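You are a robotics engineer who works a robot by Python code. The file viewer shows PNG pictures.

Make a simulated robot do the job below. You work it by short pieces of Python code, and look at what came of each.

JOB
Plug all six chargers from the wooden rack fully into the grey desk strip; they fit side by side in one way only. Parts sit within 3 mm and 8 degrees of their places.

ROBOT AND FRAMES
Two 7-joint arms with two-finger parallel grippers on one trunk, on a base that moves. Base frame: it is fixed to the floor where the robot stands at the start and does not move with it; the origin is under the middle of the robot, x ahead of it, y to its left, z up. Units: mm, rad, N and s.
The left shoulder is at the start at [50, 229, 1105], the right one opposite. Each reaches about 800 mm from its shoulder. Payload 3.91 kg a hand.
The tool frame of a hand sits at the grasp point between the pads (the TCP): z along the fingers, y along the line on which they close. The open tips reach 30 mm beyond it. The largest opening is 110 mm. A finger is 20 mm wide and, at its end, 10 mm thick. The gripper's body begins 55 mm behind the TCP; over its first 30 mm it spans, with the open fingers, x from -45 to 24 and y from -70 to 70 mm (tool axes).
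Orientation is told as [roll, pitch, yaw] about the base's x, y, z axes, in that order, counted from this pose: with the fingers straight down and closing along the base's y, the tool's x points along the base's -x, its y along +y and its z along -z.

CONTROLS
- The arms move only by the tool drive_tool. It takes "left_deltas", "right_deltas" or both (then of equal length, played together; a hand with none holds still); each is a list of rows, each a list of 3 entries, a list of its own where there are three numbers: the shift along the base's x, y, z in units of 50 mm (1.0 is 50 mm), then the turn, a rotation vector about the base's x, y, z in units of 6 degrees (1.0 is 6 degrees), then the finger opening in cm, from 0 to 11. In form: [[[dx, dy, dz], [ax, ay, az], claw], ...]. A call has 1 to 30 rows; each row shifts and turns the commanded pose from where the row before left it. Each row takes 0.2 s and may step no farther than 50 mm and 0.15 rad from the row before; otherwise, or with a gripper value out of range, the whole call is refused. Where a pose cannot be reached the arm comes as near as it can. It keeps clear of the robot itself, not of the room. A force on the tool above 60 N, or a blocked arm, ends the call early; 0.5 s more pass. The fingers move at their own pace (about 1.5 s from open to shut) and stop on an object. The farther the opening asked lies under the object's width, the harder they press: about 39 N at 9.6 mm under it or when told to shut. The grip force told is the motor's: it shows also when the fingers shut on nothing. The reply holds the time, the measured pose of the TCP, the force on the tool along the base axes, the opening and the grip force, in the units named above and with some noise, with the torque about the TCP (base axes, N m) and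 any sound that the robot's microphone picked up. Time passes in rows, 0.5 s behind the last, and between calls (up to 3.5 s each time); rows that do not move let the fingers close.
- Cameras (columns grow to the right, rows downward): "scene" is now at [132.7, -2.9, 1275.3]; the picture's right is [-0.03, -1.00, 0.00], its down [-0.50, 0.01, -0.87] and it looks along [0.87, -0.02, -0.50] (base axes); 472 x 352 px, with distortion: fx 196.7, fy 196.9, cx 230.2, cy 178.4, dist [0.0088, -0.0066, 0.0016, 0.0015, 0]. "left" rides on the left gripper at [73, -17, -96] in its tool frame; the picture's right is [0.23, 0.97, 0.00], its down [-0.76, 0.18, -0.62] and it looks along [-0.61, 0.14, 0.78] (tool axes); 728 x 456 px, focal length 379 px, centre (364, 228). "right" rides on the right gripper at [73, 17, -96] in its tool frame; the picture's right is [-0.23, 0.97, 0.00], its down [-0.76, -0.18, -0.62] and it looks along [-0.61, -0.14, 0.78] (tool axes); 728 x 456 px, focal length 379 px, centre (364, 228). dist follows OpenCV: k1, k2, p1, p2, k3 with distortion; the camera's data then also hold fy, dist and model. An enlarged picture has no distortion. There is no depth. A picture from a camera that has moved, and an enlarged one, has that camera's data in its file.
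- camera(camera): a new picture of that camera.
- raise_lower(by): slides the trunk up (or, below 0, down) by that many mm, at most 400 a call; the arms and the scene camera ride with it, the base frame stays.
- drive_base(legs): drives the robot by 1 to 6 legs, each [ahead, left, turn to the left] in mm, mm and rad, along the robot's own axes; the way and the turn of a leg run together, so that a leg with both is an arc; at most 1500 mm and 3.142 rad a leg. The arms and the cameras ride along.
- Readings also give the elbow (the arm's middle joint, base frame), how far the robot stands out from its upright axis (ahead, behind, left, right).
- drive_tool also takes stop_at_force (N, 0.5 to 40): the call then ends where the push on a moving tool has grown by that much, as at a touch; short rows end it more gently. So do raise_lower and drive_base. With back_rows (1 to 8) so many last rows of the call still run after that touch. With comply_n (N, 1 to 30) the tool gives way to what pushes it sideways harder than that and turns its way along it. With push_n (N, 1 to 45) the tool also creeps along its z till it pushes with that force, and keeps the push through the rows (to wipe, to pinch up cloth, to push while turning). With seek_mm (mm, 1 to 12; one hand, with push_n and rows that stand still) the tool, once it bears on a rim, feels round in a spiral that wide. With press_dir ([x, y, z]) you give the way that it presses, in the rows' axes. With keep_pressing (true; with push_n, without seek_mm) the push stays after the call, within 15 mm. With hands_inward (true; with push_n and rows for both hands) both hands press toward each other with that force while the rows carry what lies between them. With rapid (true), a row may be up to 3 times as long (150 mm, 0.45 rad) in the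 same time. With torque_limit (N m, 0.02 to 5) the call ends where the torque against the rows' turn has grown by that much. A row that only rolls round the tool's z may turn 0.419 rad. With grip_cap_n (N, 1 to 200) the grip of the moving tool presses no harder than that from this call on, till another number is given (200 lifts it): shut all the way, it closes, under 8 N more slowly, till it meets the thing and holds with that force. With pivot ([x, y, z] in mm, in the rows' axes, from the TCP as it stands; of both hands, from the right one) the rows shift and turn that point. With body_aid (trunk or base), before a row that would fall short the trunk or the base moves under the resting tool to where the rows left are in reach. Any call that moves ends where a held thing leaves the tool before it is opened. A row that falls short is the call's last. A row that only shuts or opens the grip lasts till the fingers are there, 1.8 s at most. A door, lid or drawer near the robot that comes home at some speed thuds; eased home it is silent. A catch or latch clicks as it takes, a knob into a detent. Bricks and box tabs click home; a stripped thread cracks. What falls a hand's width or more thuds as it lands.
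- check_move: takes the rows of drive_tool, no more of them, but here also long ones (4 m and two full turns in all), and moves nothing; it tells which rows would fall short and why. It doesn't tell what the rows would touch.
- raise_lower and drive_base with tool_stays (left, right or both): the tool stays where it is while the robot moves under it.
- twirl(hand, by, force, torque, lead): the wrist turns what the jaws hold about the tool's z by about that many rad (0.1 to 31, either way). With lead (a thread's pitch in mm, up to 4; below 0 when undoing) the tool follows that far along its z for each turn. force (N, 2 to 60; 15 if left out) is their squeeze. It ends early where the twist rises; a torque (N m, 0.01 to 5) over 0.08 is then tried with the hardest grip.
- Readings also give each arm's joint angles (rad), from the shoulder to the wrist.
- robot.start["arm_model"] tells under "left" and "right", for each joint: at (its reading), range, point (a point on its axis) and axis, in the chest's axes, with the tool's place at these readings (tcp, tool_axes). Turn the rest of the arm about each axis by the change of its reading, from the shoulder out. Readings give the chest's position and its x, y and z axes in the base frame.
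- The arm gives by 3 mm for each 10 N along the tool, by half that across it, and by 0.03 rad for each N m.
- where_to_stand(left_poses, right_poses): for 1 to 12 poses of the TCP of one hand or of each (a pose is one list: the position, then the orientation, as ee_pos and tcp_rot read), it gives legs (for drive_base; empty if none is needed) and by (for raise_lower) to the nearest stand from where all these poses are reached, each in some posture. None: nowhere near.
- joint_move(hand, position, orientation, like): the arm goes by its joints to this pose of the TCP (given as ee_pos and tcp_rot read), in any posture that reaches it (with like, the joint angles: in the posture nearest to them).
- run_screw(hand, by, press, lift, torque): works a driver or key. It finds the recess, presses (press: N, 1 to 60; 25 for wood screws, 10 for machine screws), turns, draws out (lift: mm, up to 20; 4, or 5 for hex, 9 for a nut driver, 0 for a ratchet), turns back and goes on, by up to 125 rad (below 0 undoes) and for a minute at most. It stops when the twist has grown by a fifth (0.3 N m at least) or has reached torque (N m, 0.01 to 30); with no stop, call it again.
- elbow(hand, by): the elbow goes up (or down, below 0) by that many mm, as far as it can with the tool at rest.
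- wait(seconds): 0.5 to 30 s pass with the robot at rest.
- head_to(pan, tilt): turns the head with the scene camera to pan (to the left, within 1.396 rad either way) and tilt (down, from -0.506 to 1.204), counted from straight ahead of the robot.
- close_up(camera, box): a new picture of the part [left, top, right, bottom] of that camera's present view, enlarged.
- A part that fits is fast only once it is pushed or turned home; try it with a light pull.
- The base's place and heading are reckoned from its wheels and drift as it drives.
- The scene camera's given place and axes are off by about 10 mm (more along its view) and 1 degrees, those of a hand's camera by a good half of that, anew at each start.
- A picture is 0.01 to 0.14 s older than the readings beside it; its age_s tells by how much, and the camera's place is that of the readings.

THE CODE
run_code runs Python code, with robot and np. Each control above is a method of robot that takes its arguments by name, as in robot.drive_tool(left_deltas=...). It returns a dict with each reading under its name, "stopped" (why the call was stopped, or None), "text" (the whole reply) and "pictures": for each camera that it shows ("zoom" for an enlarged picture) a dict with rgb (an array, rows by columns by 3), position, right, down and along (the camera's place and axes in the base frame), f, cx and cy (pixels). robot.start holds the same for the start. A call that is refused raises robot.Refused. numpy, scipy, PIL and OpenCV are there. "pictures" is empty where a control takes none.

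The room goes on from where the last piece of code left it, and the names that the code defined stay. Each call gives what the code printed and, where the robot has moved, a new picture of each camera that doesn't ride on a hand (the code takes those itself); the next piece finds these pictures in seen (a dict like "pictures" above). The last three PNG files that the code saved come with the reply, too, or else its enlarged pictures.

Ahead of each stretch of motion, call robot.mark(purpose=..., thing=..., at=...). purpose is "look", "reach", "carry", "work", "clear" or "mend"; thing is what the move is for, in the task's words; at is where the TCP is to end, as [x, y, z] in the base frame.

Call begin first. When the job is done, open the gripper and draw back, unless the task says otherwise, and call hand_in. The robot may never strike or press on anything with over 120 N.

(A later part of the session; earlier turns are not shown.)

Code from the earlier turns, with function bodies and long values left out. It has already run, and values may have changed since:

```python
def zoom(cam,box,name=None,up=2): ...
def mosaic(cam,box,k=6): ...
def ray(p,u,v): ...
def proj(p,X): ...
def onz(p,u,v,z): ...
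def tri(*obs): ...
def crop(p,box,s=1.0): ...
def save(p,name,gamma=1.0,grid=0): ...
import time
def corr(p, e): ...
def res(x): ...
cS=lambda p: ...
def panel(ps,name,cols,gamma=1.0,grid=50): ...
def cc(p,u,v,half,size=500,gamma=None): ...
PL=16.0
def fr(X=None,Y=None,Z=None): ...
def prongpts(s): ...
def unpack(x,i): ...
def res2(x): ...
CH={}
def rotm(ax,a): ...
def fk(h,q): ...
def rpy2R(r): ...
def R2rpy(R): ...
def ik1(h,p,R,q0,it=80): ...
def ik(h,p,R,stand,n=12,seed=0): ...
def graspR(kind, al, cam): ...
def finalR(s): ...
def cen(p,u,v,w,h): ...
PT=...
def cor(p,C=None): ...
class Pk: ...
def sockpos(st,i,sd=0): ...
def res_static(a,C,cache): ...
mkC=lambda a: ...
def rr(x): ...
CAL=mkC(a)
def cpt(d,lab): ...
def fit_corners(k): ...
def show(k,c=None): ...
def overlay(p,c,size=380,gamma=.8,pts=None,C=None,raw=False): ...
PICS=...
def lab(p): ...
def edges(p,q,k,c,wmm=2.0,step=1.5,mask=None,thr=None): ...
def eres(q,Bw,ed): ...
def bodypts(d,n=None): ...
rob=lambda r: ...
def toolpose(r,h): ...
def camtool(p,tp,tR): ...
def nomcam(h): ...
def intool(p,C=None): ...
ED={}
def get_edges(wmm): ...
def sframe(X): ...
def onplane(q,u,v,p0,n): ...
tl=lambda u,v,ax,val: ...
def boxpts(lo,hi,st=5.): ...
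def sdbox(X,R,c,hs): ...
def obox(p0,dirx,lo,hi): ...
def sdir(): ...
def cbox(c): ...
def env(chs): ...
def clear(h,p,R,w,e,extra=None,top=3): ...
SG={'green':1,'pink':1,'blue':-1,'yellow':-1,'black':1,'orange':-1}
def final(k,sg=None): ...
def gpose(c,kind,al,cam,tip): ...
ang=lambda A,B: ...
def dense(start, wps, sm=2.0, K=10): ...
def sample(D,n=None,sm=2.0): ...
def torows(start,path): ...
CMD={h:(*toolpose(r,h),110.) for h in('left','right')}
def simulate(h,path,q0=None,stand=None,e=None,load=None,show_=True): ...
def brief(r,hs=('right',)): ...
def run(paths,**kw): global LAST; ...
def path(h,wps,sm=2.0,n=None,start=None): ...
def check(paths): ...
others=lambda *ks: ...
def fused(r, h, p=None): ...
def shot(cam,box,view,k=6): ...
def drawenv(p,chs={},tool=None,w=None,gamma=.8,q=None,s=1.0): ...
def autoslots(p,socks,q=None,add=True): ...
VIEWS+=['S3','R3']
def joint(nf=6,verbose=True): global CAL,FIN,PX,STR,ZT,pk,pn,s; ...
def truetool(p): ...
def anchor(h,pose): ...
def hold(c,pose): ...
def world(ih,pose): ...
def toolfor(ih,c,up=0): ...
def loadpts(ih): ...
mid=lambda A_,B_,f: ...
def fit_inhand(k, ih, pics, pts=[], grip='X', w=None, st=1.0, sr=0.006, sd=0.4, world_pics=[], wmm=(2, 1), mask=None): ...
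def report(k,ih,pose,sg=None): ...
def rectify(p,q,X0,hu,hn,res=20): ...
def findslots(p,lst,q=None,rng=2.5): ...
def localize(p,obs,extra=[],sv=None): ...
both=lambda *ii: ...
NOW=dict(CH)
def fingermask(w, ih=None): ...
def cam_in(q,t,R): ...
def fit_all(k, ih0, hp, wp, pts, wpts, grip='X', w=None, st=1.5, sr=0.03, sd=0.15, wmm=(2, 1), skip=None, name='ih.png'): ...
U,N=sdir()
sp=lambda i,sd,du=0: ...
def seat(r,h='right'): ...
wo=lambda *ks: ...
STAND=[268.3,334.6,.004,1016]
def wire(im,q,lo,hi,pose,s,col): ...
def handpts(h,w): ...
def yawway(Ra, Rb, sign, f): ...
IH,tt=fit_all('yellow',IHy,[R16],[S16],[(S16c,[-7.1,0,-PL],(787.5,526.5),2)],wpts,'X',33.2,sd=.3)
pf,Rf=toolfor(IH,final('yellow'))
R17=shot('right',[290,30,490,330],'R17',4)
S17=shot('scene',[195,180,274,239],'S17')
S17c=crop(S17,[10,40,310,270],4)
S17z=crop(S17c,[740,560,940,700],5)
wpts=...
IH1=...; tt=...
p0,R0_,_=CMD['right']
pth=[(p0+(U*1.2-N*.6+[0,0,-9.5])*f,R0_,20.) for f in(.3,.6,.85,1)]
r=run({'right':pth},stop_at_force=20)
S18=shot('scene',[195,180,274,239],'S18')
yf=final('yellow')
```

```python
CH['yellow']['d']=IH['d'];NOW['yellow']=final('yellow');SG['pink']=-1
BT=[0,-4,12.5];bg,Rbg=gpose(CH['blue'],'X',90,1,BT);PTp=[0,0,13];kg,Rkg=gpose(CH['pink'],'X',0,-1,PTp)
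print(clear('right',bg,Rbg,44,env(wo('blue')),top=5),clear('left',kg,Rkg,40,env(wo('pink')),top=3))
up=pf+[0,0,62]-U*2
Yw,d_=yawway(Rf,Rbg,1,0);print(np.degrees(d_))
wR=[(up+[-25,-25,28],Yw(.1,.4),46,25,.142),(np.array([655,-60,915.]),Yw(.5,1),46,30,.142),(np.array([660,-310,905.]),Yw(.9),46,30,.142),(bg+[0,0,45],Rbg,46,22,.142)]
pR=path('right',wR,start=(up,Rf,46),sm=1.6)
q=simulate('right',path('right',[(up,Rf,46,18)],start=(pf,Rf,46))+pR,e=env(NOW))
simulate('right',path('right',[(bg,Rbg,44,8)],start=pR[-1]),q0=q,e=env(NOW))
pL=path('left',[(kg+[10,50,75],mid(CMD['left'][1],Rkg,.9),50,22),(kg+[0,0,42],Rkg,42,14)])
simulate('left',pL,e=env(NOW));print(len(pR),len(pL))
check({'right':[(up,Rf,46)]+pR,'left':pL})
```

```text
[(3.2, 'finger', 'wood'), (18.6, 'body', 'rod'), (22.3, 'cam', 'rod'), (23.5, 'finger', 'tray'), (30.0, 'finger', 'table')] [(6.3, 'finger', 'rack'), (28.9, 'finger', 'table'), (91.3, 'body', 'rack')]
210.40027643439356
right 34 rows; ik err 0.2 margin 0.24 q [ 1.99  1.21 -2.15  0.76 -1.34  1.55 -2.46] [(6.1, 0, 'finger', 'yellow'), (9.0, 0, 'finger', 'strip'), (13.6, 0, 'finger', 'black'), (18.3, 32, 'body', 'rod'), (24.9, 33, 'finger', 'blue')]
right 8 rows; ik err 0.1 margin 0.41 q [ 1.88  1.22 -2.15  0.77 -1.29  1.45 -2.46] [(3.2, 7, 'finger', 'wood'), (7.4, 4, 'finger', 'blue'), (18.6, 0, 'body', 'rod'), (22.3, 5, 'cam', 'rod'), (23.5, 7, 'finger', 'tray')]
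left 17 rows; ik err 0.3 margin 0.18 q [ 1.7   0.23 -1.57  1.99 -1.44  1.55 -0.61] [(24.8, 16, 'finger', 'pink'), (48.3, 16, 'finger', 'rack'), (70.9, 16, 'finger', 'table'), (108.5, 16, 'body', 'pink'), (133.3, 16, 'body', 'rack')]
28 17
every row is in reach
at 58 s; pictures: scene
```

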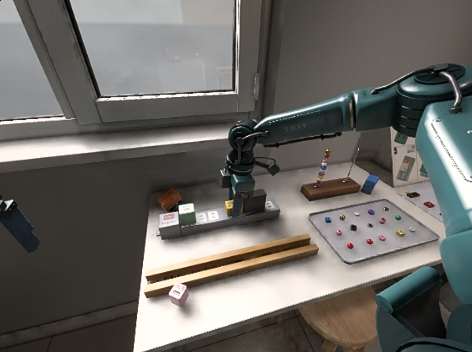

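```python
LT=[0,-3,27.5]
def hopose(p,phi,tilt):
    # tilt: lean of the charger's top from the vertical, towards azimuth phi
    a,b=np.radians([phi,tilt]);hdir=np.array([np.cos(a),np.sin(a),0]);Z=np.cos(b)*np.array([0,0,1.])+np.sin(b)*hdir;Y=np.sin(b)*np.array([0,0,1.])-np.cos(b)*hdir
    return dict(R=fr(Y=Y,Z=Z),t=np.array(p,float),d=CH['blue']['d'])
t0=time.time();out=[]
for phi in(0,20,40,60,90):
  for tilt in(15,30,45):
    for p in[(700,200,880),(720,270,880),(660,260,880),(680,330,880)]:
        c=hopose(p,phi,tilt);a=ik('right',*gpose(c,'X',90,1,BT),STAND,4)[0]
        if a[0]>0 or -a[1]<.15: continue
        for cam in(1,-1):
            b=ik('left',*gpose(c,'X',0,cam,LT),STAND,3)[0]
            if b[0]==0 and -b[1]>.15: out.append((phi,tilt,p,cam,round(-a[1],2),round(-b[1],2),a[2].round(1).tolist(),b[2].round(1).tolist()))
for o in out:print(o)
for cam in(1,-1): print(cam,ik('left',*gpose(final('blue'),'X',0,cam,LT),STAND,5)[0])
print(ik('left',*gpose(final('pink'),'X',0,-1,PTp),STAND,5)[0],time.time()-t0)
```

```text
(0, 15, (680, 330, 880), 1, np.float64(0.15), np.float64(0.5), [2.0, -0.1, -2.1, 2.3, -2.5, 1.9, -0.7], [2.1, 0.1, -2.0, 1.4, -0.7, 1.5, -2.1])
(0, 15, (680, 330, 880), -1, np.float64(0.15), np.float64(0.34), [2.0, -0.1, -2.1, 2.3, -2.5, 1.9, -0.7], [1.9, 0.2, -1.7, 1.4, -1.0, 1.7, 1.2])
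(0, 30, (680, 330, 880), 1, np.float64(0.22), np.float64(0.26), [2.2, 0.0, -2.1, 2.3, -2.2, 1.5, -0.7], [2.0, 0.0, -2.0, 1.1, -0.6, 1.7, -2.2])
(0, 30, (680, 330, 880), -1, np.float64(0.22), np.float64(0.19), [2.2, 0.0, -2.1, 2.3, -2.2, 1.5, -0.7], [1.9, 0.1, -1.8, 1.1, -0.8, 1.8, 1.0])
(20, 45, (680, 330, 880), 1, np.float64(0.22), np.float64(0.24), [2.3, 0.3, -2.1, 2.3, -2.1, 1.0, -1.3], [1.9, 0.1, -2.0, 1.0, -0.4, 1.8, -2.0])
(40, 45, (700, 200, 880), 1, np.float64(0.16), np.float64(0.34), [1.3, 1.1, -1.1, 2.4, -2.0, 1.1, -2.6], [1.6, -0.1, -1.4, 0.8, -0.9, 1.7, -1.5])
(40, 45, (700, 200, 880), -1, np.float64(0.16), np.float64(0.29), [1.3, 1.1, -1.1, 2.4, -2.0, 1.1, -2.6], [1.5, -0.1, -1.3, 0.8, -1.0, 1.7, 1.7])
(40, 45, (720, 270, 880), 1, np.float64(0.27), np.float64(0.43), [1.3, 0.8, -1.2, 2.2, -2.1, 1.2, -2.4], [1.8, 0.1, -2.0, 0.9, -0.4, 1.6, -1.8])
(40, 45, (720, 270, 880), -1, np.float64(0.27), np.float64(0.23), [1.3, 0.8, -1.2, 2.2, -2.1, 1.2, -2.4], [1.5, 0.1, -1.3, 0.9, -1.0, 1.8, 1.6])
(40, 45, (680, 330, 880), 1, np.float64(0.21), np.float64(0.55), [1.4, 0.6, -1.3, 2.3, -2.2, 1.3, -2.1], [1.9, 0.3, -2.0, 1.3, -0.4, 1.5, -1.8])
(40, 45, (680, 330, 880), -1, np.float64(0.21), np.float64(0.3), [1.4, 0.6, -1.3, 2.3, -2.2, 1.3, -2.1], [1.5, 0.4, -1.3, 1.3, -0.9, 1.7, 1.7])
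(60, 15, (700, 200, 880), 1, np.float64(0.26), np.float64(0.36), [0.4, 1.3, -0.6, 2.3, -1.3, 0.4, 2.6], [1.8, -0.0, -1.5, 1.2, -1.2, 1.5, -0.8])
(60, 15, (700, 200, 880), -1, np.float64(0.26), np.float64(0.34), [0.4, 1.3, -0.6, 2.3, -1.3, 0.4, 2.6], [1.6, -0.1, -1.3, 1.2, -1.4, 1.7, 2.3])
(60, 15, (720, 270, 880), 1, np.float64(0.29), np.float64(0.49), [1.5, 1.1, -1.8, 2.2, -2.5, 0.1, -2.3], [2.1, 0.1, -2.0, 1.3, -0.7, 1.2, -1.1])
(60, 15, (720, 270, 880), -1, np.float64(0.29), np.float64(0.32), [1.5, 1.1, -1.8, 2.2, -2.5, 0.1, -2.3], [1.6, 0.1, -1.3, 1.3, -1.4, 1.7, 2.3])
(60, 15, (680, 330, 880), 1, np.float64(0.16), np.float64(0.49), [0.9, 0.9, -1.1, 2.4, -2.4, 0.5, -2.7], [2.2, 0.3, -2.1, 1.6, -0.7, 1.2, -1.1])
(60, 15, (680, 330, 880), -1, np.float64(0.16), np.float64(0.34), [0.9, 0.9, -1.1, 2.4, -2.4, 0.5, -2.7], [1.6, 0.4, -1.3, 1.6, -1.3, 1.7, 2.4])
(60, 30, (720, 270, 880), 1, np.float64(0.21), np.float64(0.56), [1.9, 1.0, -2.0, 2.2, -1.8, 0.3, -2.8], [2.0, 0.2, -2.0, 1.3, -0.5, 1.2, -1.3])
(60, 30, (720, 270, 880), -1, np.float64(0.21), np.float64(0.41), [1.9, 1.0, -2.0, 2.2, -1.8, 0.3, -2.8], [1.5, 0.2, -1.2, 1.3, -1.3, 1.6, 2.2])
(60, 30, (680, 330, 880), 1, np.float64(0.19), np.float64(0.57), [1.2, 0.8, -1.2, 2.3, -2.2, 0.8, -2.6], [1.7, 0.5, -1.4, 1.6, -1.1, 1.4, -1.0])
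(60, 30, (680, 330, 880), -1, np.float64(0.19), np.float64(0.44), [1.2, 0.8, -1.2, 2.3, -2.2, 0.8, -2.6], [1.5, 0.5, -1.2, 1.6, -1.2, 1.6, 2.2])
(60, 45, (660, 260, 880), 1, np.float64(0.16), np.float64(0.75), [1.2, 1.0, -1.0, 2.4, -1.8, 1.1, -2.8], [1.5, 0.4, -1.4, 1.6, -0.9, 1.3, -1.0])
(60, 45, (660, 260, 880), -1, np.float64(0.16), np.float64(0.63), [1.2, 1.0, -1.0, 2.4, -1.8, 1.1, -2.8], [1.4, 0.4, -1.2, 1.6, -1.1, 1.4, 2.2])
(60, 45, (680, 330, 880), 1, np.float64(0.29), np.float64(0.64), [2.0, 0.7, -2.0, 2.2, -1.8, 0.6, -2.5], [1.5, 0.6, -1.4, 1.6, -0.9, 1.4, -1.1])
(60, 45, (680, 330, 880), -1, np.float64(0.29), np.float64(0.54), [2.0, 0.7, -2.0, 2.2, -1.8, 0.6, -2.5], [1.4, 0.5, -1.2, 1.6, -1.0, 1.5, 2.1])
(90, 15, (700, 200, 880), 1, np.float64(0.68), np.float64(0.43), [0.7, 1.0, -0.6, 1.8, -0.8, 1.1, 2.0], [1.8, 0.0, -1.5, 1.4, -1.3, 1.4, -0.2])
(90, 15, (720, 270, 880), 1, np.float64(0.7), np.float64(0.58), [0.8, 0.8, -0.7, 1.8, -1.0, 1.0, 2.1], [1.8, 0.2, -1.5, 1.5, -1.3, 1.4, -0.3])
(90, 15, (660, 260, 880), 1, np.float64(0.46), np.float64(0.63), [0.6, 1.0, -0.7, 2.0, -1.0, 0.9, 2.1], [1.8, 0.3, -1.5, 1.7, -1.3, 1.4, -0.1])
(90, 15, (680, 330, 880), 1, np.float64(0.53), np.float64(0.58), [0.7, 0.7, -0.8, 2.0, -1.2, 0.9, 2.3], [1.8, 0.5, -1.5, 1.8, -1.3, 1.4, -0.2])
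(90, 30, (700, 200, 880), 1, np.float64(0.63), np.float64(0.63), [0.9, 1.0, -0.7, 1.9, -1.1, 1.2, 2.2], [1.7, 0.2, -1.5, 1.6, -1.3, 1.1, -0.2])
(90, 30, (720, 270, 880), 1, np.float64(0.62), np.float64(0.82), [0.9, 0.8, -0.8, 1.8, -1.2, 1.2, 2.4], [1.7, 0.4, -1.5, 1.7, -1.3, 1.2, -0.3])
(90, 30, (720, 270, 880), -1, np.float64(0.62), np.float64(0.17), [0.9, 0.8, -0.8, 1.8, -1.2, 1.2, 2.4], [1.5, 0.4, -1.2, 1.7, -1.5, 1.4, 2.8])
(90, 30, (660, 260, 880), 1, np.float64(0.43), np.float64(0.64), [0.9, 0.9, -0.8, 2.1, -1.2, 1.1, 2.4], [1.7, 0.4, -1.5, 1.9, -1.3, 1.1, -0.1])
(90, 30, (680, 330, 880), 1, np.float64(0.4), np.float64(0.61), [0.9, 0.7, -0.8, 2.0, -1.4, 1.1, 2.6], [1.7, 0.6, -1.5, 1.9, -1.3, 1.2, -0.3])
(90, 45, (700, 200, 880), 1, np.float64(0.56), np.float64(0.79), [1.0, 0.9, -0.8, 1.9, -1.3, 1.4, 2.4], [1.6, 0.4, -1.5, 1.7, -1.3, 0.9, -0.3])
(90, 45, (720, 270, 880), 1, np.float64(0.43), np.float64(0.76), [1.1, 0.7, -0.9, 1.8, -1.4, 1.4, 2.6], [1.3, 0.5, -1.1, 1.8, -1.5, 1.2, -0.4])
(90, 45, (720, 270, 880), -1, np.float64(0.43), np.float64(0.27), [1.1, 0.7, -0.9, 1.8, -1.4, 1.4, 2.6], [1.3, 0.5, -1.1, 1.8, -1.4, 1.2, 2.7])
(90, 45, (660, 260, 880), 1, np.float64(0.32), np.float64(0.53), [1.1, 0.9, -0.9, 2.1, -1.4, 1.3, 2.7], [1.3, 0.5, -1.1, 2.0, -1.5, 1.2, -0.2])
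(90, 45, (680, 330, 880), 1, np.float64(0.21), np.float64(0.54), [1.1, 0.6, -0.9, 2.0, -1.5, 1.3, 2.8], [1.2, 0.7, -1.0, 2.0, -1.4, 1.2, -0.4])
(90, 45, (680, 330, 880), -1, np.float64(0.21), np.float64(0.28), [1.1, 0.6, -0.9, 2.0, -1.5, 1.3, 2.8], [1.3, 0.8, -1.1, 2.0, -1.3, 1.2, 2.7])
1 (0, np.float64(-0.07121270404927538), array([ 1.53, -0.33, -1.39,  0.78, -1.74,  1.68,  2.52]), array([ 604.66,  445.86, 1007.58]))
-1 (0, np.float64(-0.07931637946136239), array([ 1.64, -0.32, -1.61,  0.78, -1.48,  1.57, -0.61]), array([ 604.97,  447.87, 1035.06]))
(0, np.float64(-0.21610118869334627), array([ 1.61, -0.19, -1.62,  0.95, -1.51,  1.55, -0.58]), array([ 618.5 ,  488.26, 1027.43])) 11.966042757034302
at 58 s; pictures: none, as the robot has not moved
```

```python
robot.mark(purpose='clear',thing='yellow charger',at=up.tolist())
p0,R0_,_=CMD['right']
rel=[((p0+pf)/2,Rf,20.),(pf-[0,0,1],Rf,20.),(pf-[0,0,1],Rf,46.)]
r=run({'right':rel+path('right',[(up,Rf,46,20)],start=rel[-1],sm=1.3)});assert not r['stopped']
robot.mark(purpose='reach',thing='pink charger (left hand) and blue charger (right hand)',at=kg.tolist())
pR=path('right',wR,sm=1.6);pL=path('left',[(kg+[10,50,75],mid(CMD['left'][1],Rkg,.9),50,22),(kg+[0,0,42],Rkg,42,14)],n=len(pR)-4)
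r=run({'right':pR,'left':pL})
L19=shot('left',[0,0,728,340],'L19',2);L19p=shot('left',[240,50,420,250],'L19');R19=shot('right',[0,0,728,340],'R19',2);R19b=shot('right',[290,0,500,260],'R19');S19=shot('scene',[135,185,300,315],'S19')
save(drawenv(L19,NOW,L19['tool'],42),'a.png',1,100);save(drawenv(R19,NOW,R19['tool'],46),'b.png',1,100);save(drawenv(S19,NOW,L19['tool'],42,s=1.4),'c.png',1,100)
```

```text
right t 60.9 pos [751.  137.2 887. ] -cmd [-0.98  1.76 -0.7 ] rot err(deg) [-0.31 -0.1  -0.  ] F [0.9, -0.2, 0.2] M [0.0, 0.01, 0.02] w 46.0 gf 0.0 q [2.11, 0.728, -2.128, 1.696, -1.131, 1.269, 2.515] chest [268.1, 334.3, 1016.0]
  > right joints allow a turn about the tool's z of: [0.698, -5.585]
right t 67.0 pos [ 692.6 -337.1  863.4] -cmd [-0.24  0.9  -1.98] rot err(deg) [ 0.01 -0.05  0.12] F [0.4, 0.4, -0.7] M [-0.01, -0.01, -0.01] w 46.0 gf 0.0 q [1.95, 1.229, -2.089, 0.771, -1.37, 1.55, -2.45] chest [267.9, 334.3, 1017.9]
left t 67.0 pos [589.  319.6 860.7] -cmd [ 2.46  0.96 -0.59] rot err(deg) [-0.33  0.08 -0.17] F [-0.2, -0.7, -1.1] M [0.01, -0.02, 0.0] w 42.3 gf 0.0 q [1.688, 0.239, -1.571, 1.99, -1.456, 1.545, -0.614] chest [267.9, 334.3, 1017.9]
  > left joints allow a turn about the tool's z of: [2.269, -3.665]
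  > right joints allow a turn about the tool's z of: [5.411, -0.524]
at 67 s; pictures: scene, a.png, b.png, c.png
```

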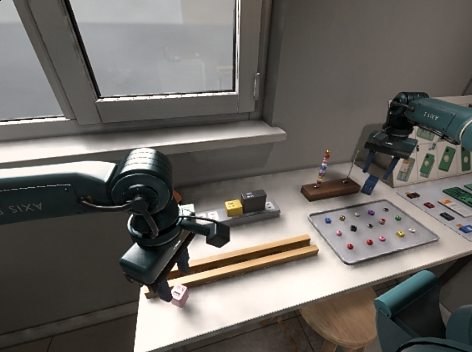

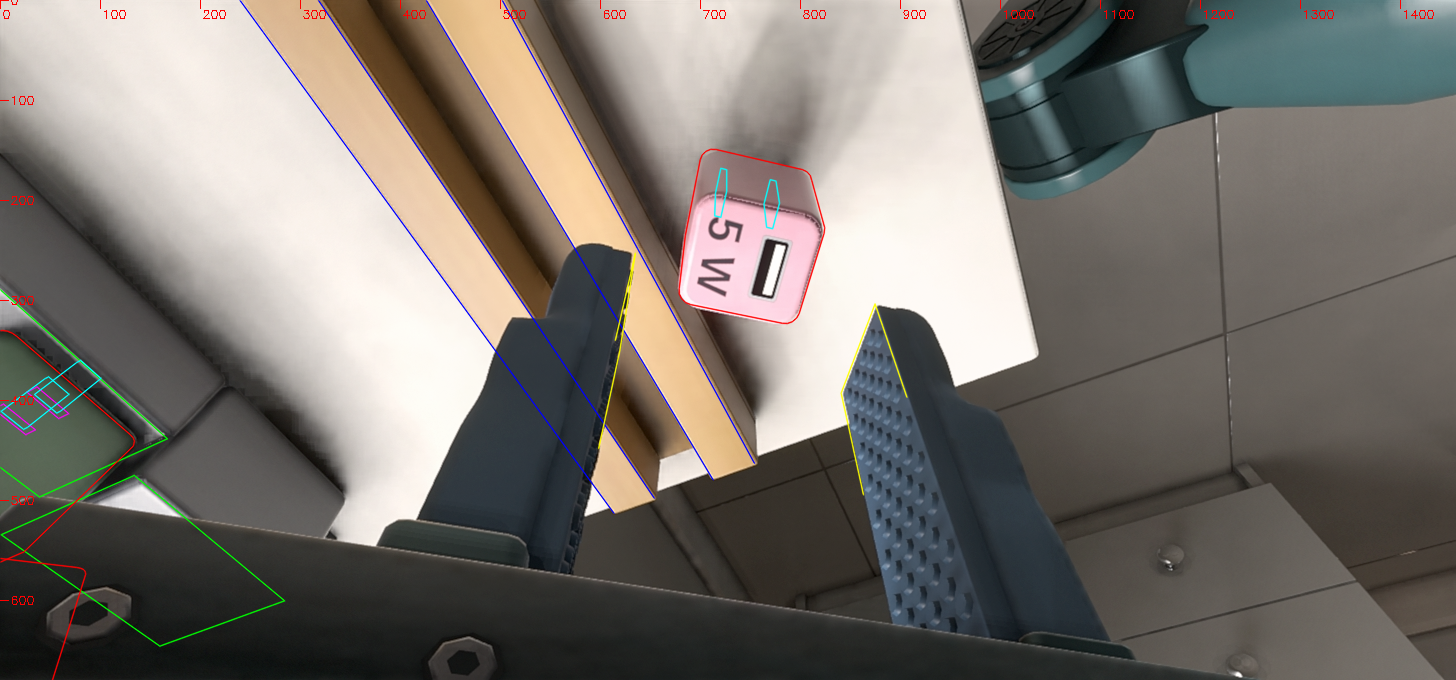

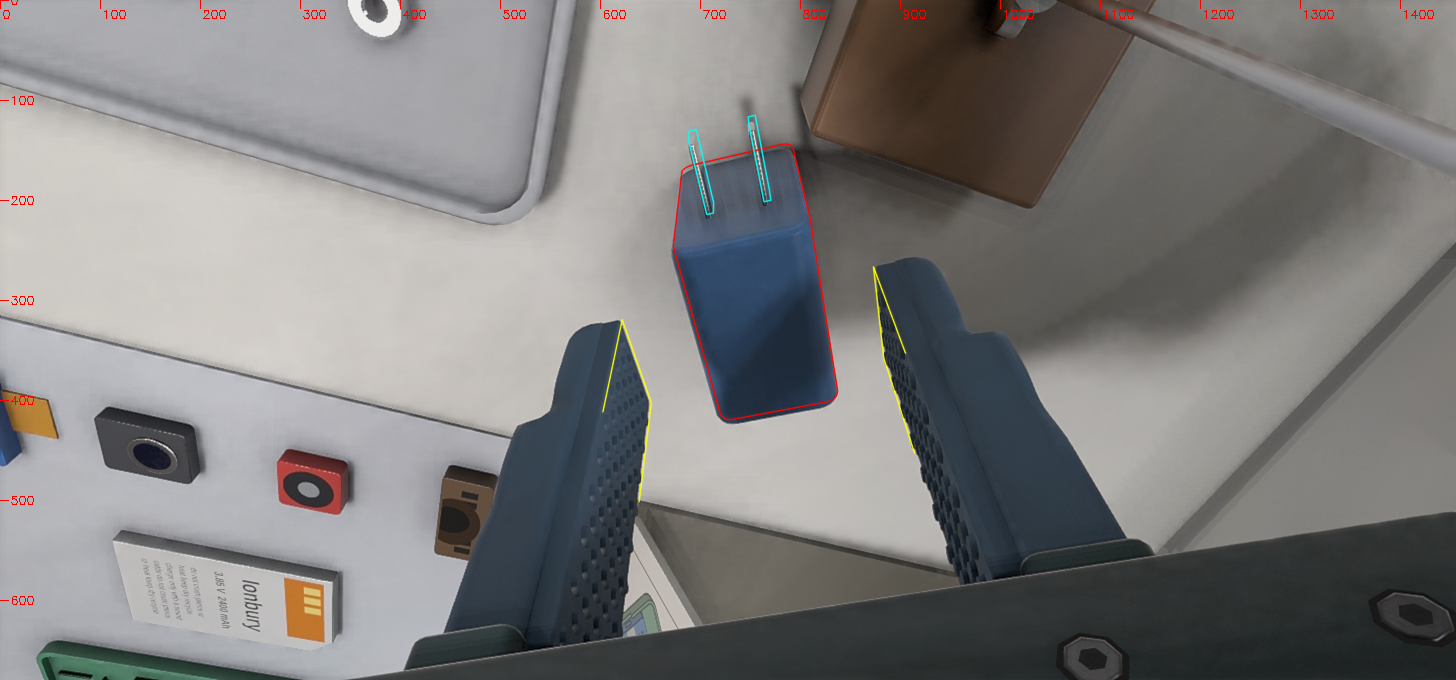

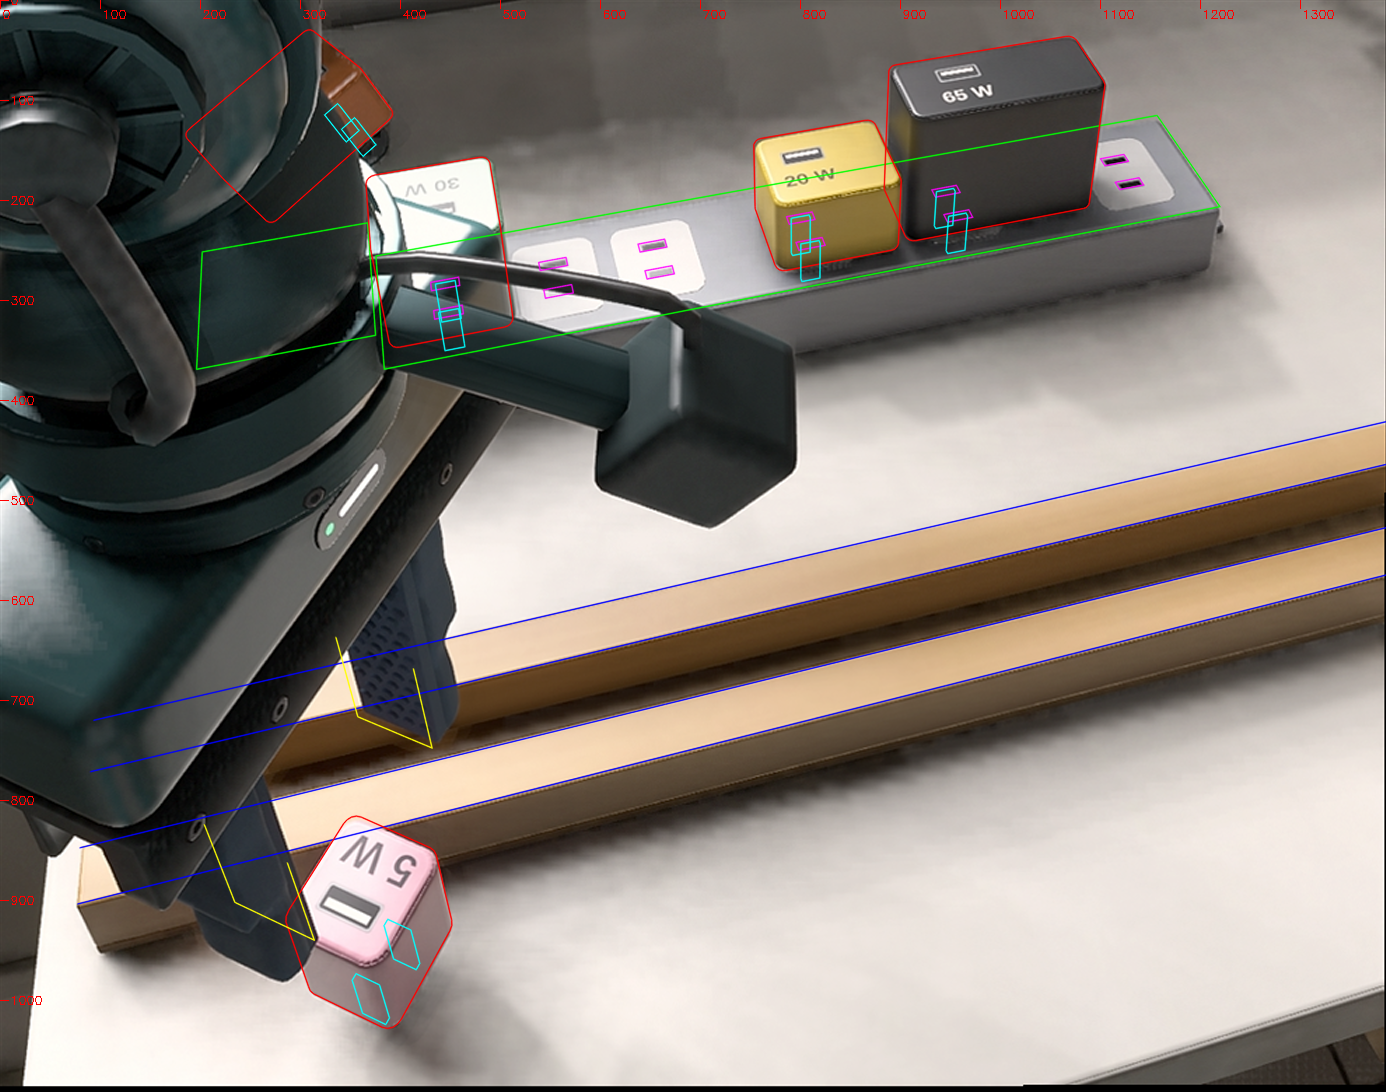

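```python
for v in('L19','R19'): VIEWS.append(v);CAL['V'][v]=np.zeros(6)
for k,uv in{'rail1':(757,463),'rail2':(713,479),'rail3':(655,498),'rail4':(614,513),'tablecorner':(1040,356)}.items(): PT[k].append((L19,*uv))
PICS['pink'].append(L19p);PICS['blue'].append(R19b)
keep={k:dict(CH[k]) for k in('yellow','black','green')}
get_edges(2.0);joint(5,False);get_edges(1.2);joint(5)
for k in keep: CH[k]['d']=keep[k]['d']
NOW.update(pink=CH['pink'],blue=CH['blue'],orange=CH['orange'],yellow=final('yellow'),black=final('black'),green=final('green',-1))
panel([overlay(p,CH[k],400,pts=ed[:,3:5],gamma=.7) for k in('pink','blue') for p,ed,sc in ED[k][-3:]],'a.png',3,grid=0)
anchor('left',truetool(L19));anchor('right',truetool(R19))
```

```text
153.3651975305153 2397 zt 760.537503229794 [769.36 259.9  790.05  -0.14  35.01  68.05 119.05 171.   233.88] -8.067903765519377 [35.01 33.04 51.   51.95 62.88] fin [ 9.75 55.83 29.8 ]
[[ 1.44  0.3   0.16 -1.52  6.62 -9.92]
 [ 0.47 -0.05  0.36 -2.99  4.75  7.7 ]
 [-0.07  0.64 -0.03 -6.78  2.43  0.63]] [ 0.   -3.53 -0.06]
{'R8': array([-0.02,  0.05, -0.08,  0.27,  0.1 , -0.11]), 'R14': array([-0.09, -0.03, -0.06, -0.27,  0.6 , -0.26]), 'L19': array([-0.01, -0.02,  0.01, -0.07, -0.08, -0.07]), 'R19': array([ 0.04,  0.02, -0.01,  0.15, -0.67,  0.59])}
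green t [622.57 -25.33 783.22] d [ 35.54 -19.37  19.02  41.22] X [ 0.75  0.62 -0.25] Y [0.06 0.3  0.95] Z [ 0.66 -0.73  0.19] low 761.3 775.5
black t [679.74 274.55 775.13] d [ 28.8  -20.56  45.46  53.44] X [-0.  0.  1.] Y [-0.65 -0.76  0.  ] Z [ 0.76 -0.65  0.  ] low 760.7 768.0
blue t [ 687.75 -326.42  794.83] d [ 29.27 -34.06  17.18  45.54] X [0.92 0.38 0.  ] Y [-0. -0.  1.] Z [ 0.38 -0.92 -0.  ] low 760.7 791.7
pink t [586.83 318.76 776.23] d [ 26.13 -12.22  12.3   31.  ] X [ 0.7  -0.71  0.  ] Y [ 0.71  0.7  -0.  ] Z [0. 0. 1.] low 776.2 760.2
orange t [890.82 274.5  776.19] d [ 40.44 -45.22  13.87  26.88] X [-0.94 -0.34  0.06] Y [ 0.34 -0.88  0.33] Z [-0.06  0.33  0.94] low 760.4 759.6
yellow t [889.31 148.34 774.71] d [ 31.94 -28.26  14.2   30.06] X [-0.89 -0.46  0.01] Y [ 0.4  -0.76  0.51] Z [-0.23  0.46  0.86] low 760.5 759.3
anchor [ 2.45  1.28 -0.88] [-0.33  0.06 -0.16]
anchor [-0.35  0.44 -3.5 ] [ 0.02 -0.03  0.09]
at 67 s; pictures: a.png
```

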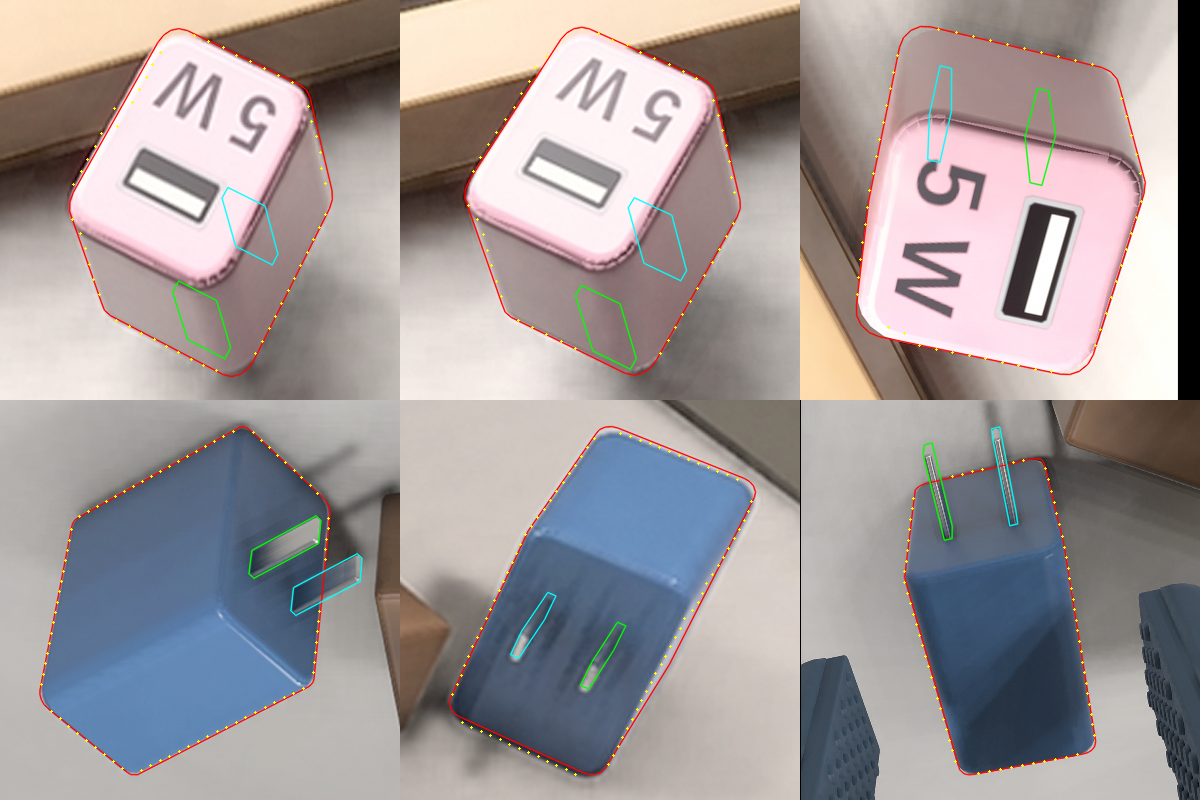

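```python
kg,Rkg=gpose(CH['pink'],'X',0,-1,PTp)
robot.mark(purpose='reach',thing='pink charger',at=kg.tolist())
pth=path('left',[(kg+[0,0,22],Rkg,41,12),(kg,Rkg,40,10)],sm=1.3);simulate('left',pth,e=env(NOW))
r=run({'left':pth+[(kg,Rkg,13.)]})
L20=shot('left',[230,80,450,330],'L20',3)
IH0=hold(CH['pink'],(kg,Rkg));IH=fit_inhand('pink',IH0,[L20],[],'X',r['left_grip_width'],sd=.2,sr=.01)
NOW.pop('pink')
ph,Rh=toolfor(IH,final('pink'),PL+22);hvp=ph+U*6
wps=[(kg+[0,0,35],Rkg,13,16),((kg+hvp)/2+[0,-12,48],mid(Rkg,Rh,.6),13,32),(hvp+[-8,-3,22],Rh,13,32),(hvp,Rh,13,12)]
pth=path('left',wps);simulate('left',pth,e=env(NOW),load=loadpts(IH));check({'left':pth+[(*toolfor(IH,final('pink'),-12),13.)]})
```

```text
left 5 rows; ik err 0.2 margin 0.46 q [ 1.63  0.23 -1.64  2.   -1.55  1.49 -0.6 ] [(6.1, 4, 'finger', 'rack'), (6.9, 2, 'finger', 'pink'), (28.7, 4, 'finger', 'table'), (67.0, 4, 'body', 'pink'), (91.1, 4, 'body', 'rack')]
left t 69.0 pos [585.5 318.8 819.9] -cmd [-1.33  0.04  0.67] rot err(deg) [ 0.17 -0.09  0.15] F [-0.3, 0.2, 0.2] M [-0.01, 0.02, 0.02] w 26.0 gf 38.4 q [1.621, 0.225, -1.648, 1.998, -1.555, 1.492, -0.593] chest [268.0, 334.3, 1017.9]
  > left joints allow a turn about the tool's z of: [2.269, -4.538]
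in hand: turn [-0.   -0.26 -0.03] shift [-1.06 -0.07  1.34] d [ 26.01 -12.05  12.17  30.9 ] cost 10.6 sd [0.2  0.48 0.2  0.33 0.14 0.58]
left 13 rows; ik err 0.2 margin 0.19 q [ 1.69 -0.21 -1.6   0.91 -1.44  1.59 -0.59] [(2.4, 0, 'load', 'table'), (7.4, 0, 'load', 'rack'), (9.5, 12, 'load', 'green'), (12.1, 0, 'finger', 'rack'), (16.8, 12, 'finger', 'green')]
every row is in reach
at 69 s; pictures: scene, ih.png
```

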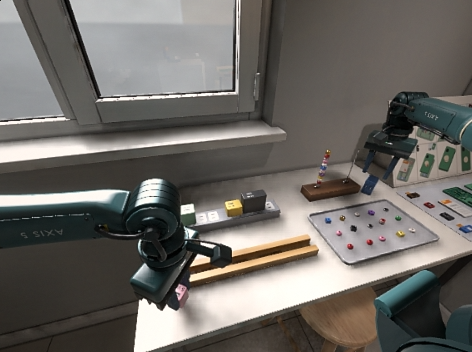

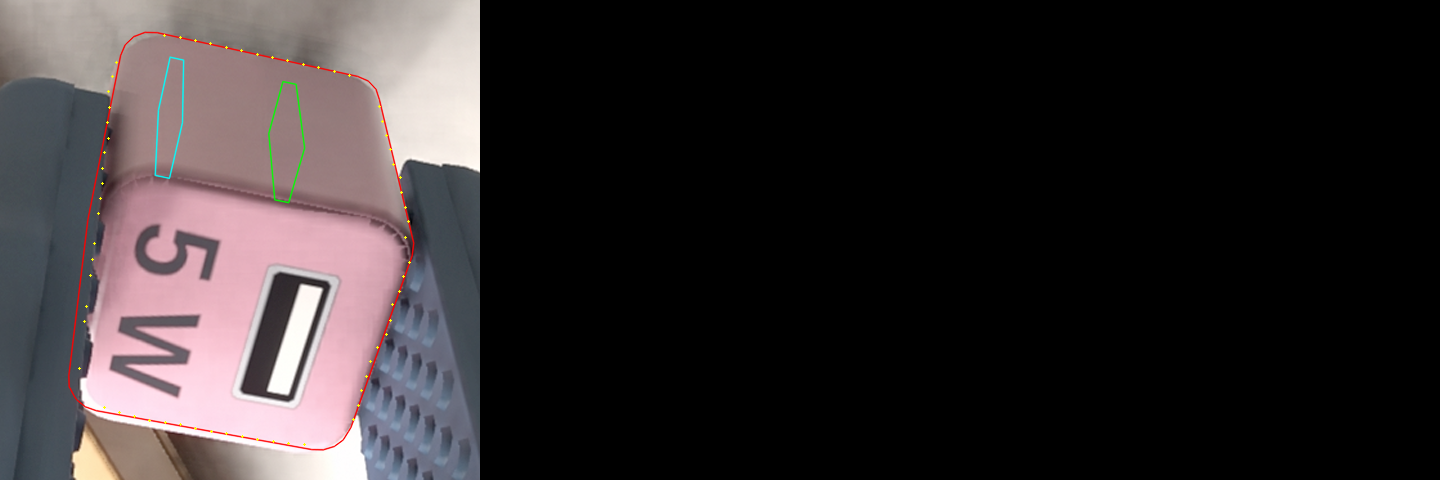

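```python
robot.mark(purpose='carry',thing='pink charger to the second socket of the desk strip',at=toolfor(IH,final('pink'))[0].tolist())
r=run({'left':pth})
L21=shot('left',[200,0,480,330],'L21',4);S21=shot('scene',[170,180,249,239],'S21')
S21c=crop(S21,[60,20,380,270],4)
save(drawenv(L21,{'g':world(IH,L21['tool']),**wo('orange','blue')}),'a.png',1,100);save(S21c,'b.png',.8,100)
```

```text
left t 72.1 pos [762.2 218.7 873.3] -cmd [-1.21  0.24  0.9 ] rot err(deg) [ 0.09 -0.01  0.37] F [0.1, 0.2, 0.5] M [-0.02, -0.02, -0.03] w 26.0 gf 39.0 q [1.686, -0.211, -1.599, 0.918, -1.449, 1.595, -0.583] chest [268.0, 334.3, 1017.9]
  > left joints allow a turn about the tool's z of: [2.269, -3.665]
at 72 s; pictures: scene, a.png, b.png
```

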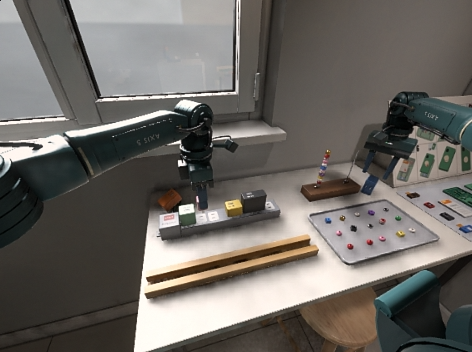

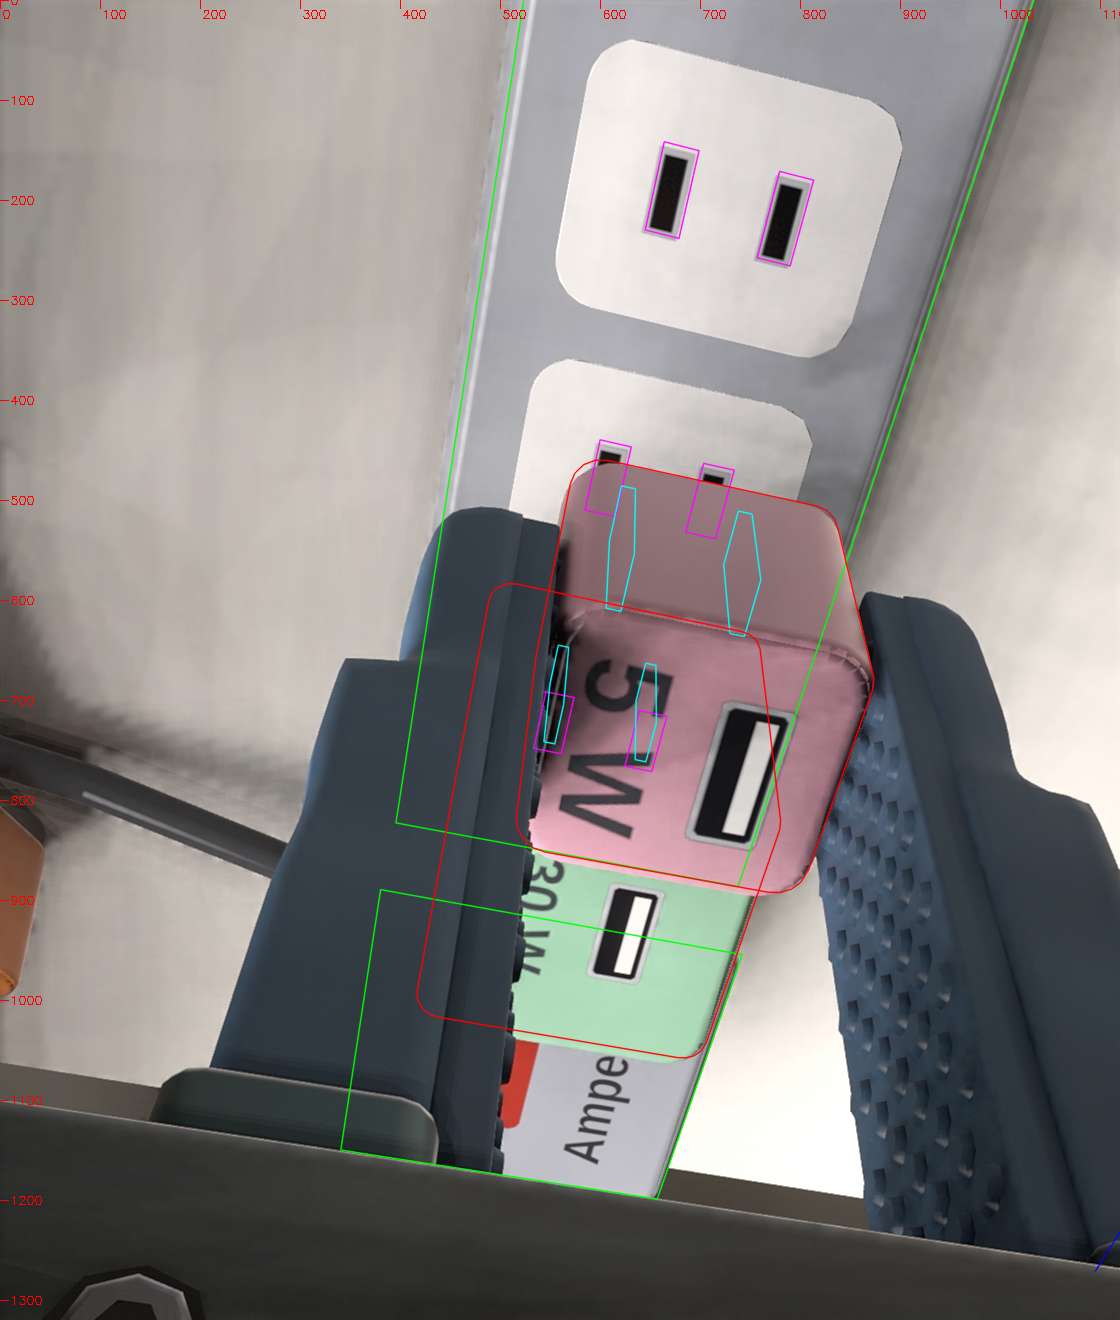

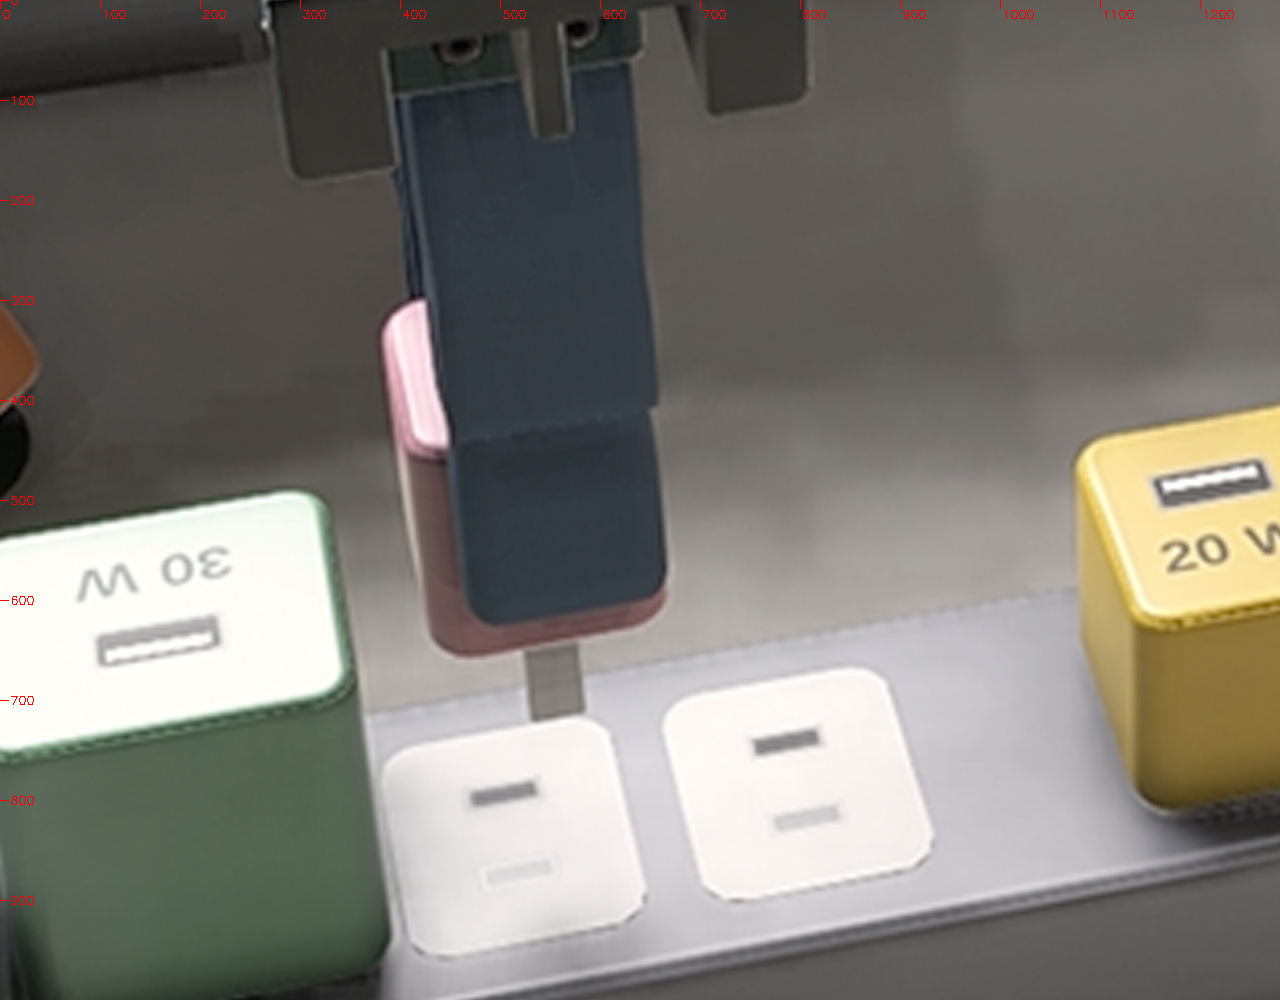

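```python
ob=findslots(L21,both(2))
wpts=[(p,sp(i,sd),(u,v),.7) for p,i,sd,u,v in ob]+[(L21,sp(1,1,3.7),(611,452.5),1.2),(L21,sp(1,-1,3.7),(714,476),1.2)]+[(S21c,sp(i,sd),uv,2) for i,sd,uv in[(1,1,(504,793)),(1,-1,(518,871)),(2,1,(786,741)),(2,-1,(807,818))]]
IH,tt=fit_all('pink',IH,[L21],[S21],[(S21c,[-7.1,0,-PL],(558,716.5),2)],wpts,'X',26.1,sd=.3)
report('pink',IH,tt);print(tt[0]-CMD['left'][0])
```

```text
s3+1 -0.40 0.25 sc 0.78; s3-1 -0.40 0.25 sc 0.77; 
in hand: turn [-0.04  0.35 -0.01] shift [-0.16 -0.27 -0.38] d [ 26.03 -12.33  12.39  30.8 ] cost 7.3 sd [0.26 0.61 0.25 0.23 0.16 0.42]
 V ['L21', 'S21'] [[ 0.05  0.03  0.03  0.21 -0.11 -0.17]
 [ 0.   -0.04  0.01 -0.04  0.03  0.01]]
 pts [[0.5, 0.9]]  world [[0.0, 0.1], [0.0, 0.1], [0.2, -0.3], [0.1, -0.6], [-1.4, 0.1], [0.1, 0.5], [0.1, -0.4], [-0.2, -1.0]]
pink tip offset along/across/up [ 6.12 -0.85 23.75] turn (deg, about along/across/up) [-0.04 -0.27  0.39]
[-1.12 -0.11  1.38]
at 72 s; pictures: ih.png
```

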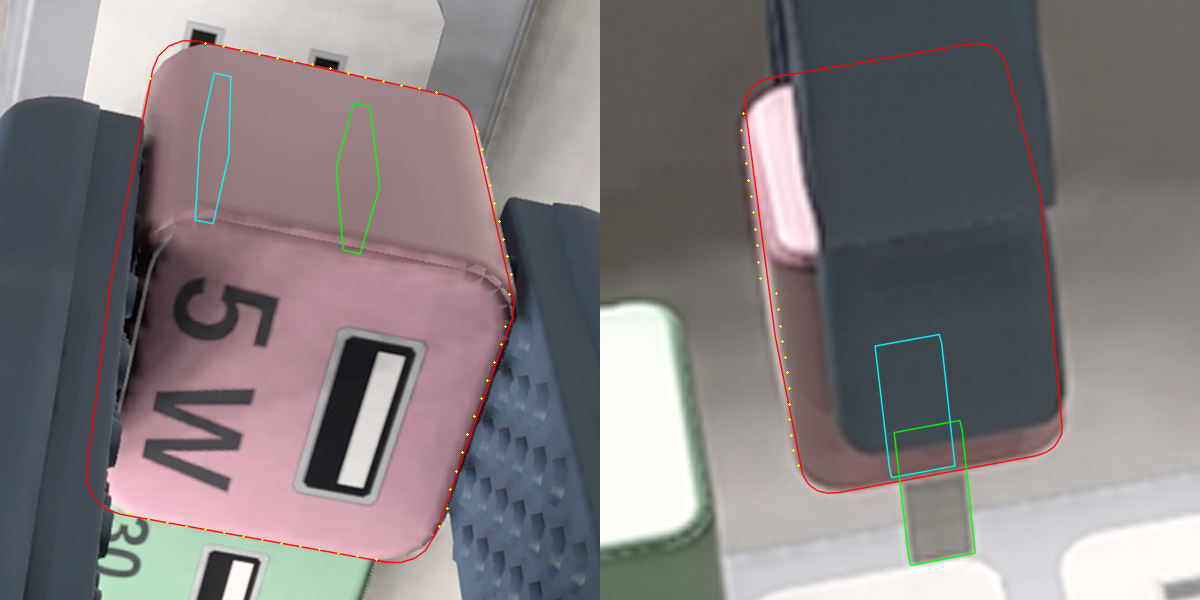

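```python
anchor('left',tt)
pf,Rf=toolfor(IH,final('pink'))
r=run({'left':path('left',[(pf+U*.4+[0,0,PL+8],Rf,13,6),(pf+U*.3+[0,0,PL+1.8],Rf,13,4)],sm=1.2)})
L22=shot('left',[240,0,480,300],'L22',4);S22=shot('scene',[170,180,249,239],'S22')
S22c=crop(S22,[60,20,380,270],4)
save(drawenv(L22,{'g':world(IH,L22['tool'])}),'a.png',1,100);save(S22c,'b.png',.7,100)
ob=findslots(L22,both(2))
```

```text
anchor [-1.12 -0.11  1.38] [ 0.07 -0.01  0.38]
left t 73.5 pos [764.5 224.4 850.9] -cmd [ 0.64  0.68 -0.91] rot err(deg) [ 0.24 -0.17 -0.25] F [0.1, -0.2, -0.6] M [-0.02, -0.01, 0.0] w 26.0 gf 38.8 q [1.651, -0.192, -1.625, 0.946, -1.471, 1.564, -0.585] chest [268.0, 334.3, 1017.9]
  > left joints allow a turn about the tool's z of: [2.269, -3.665]
s3+1 -0.20 0.05 sc 0.74; s3-1 -0.25 0.05 sc 0.74;
at 74 s; pictures: scene, a.png, b.png
```

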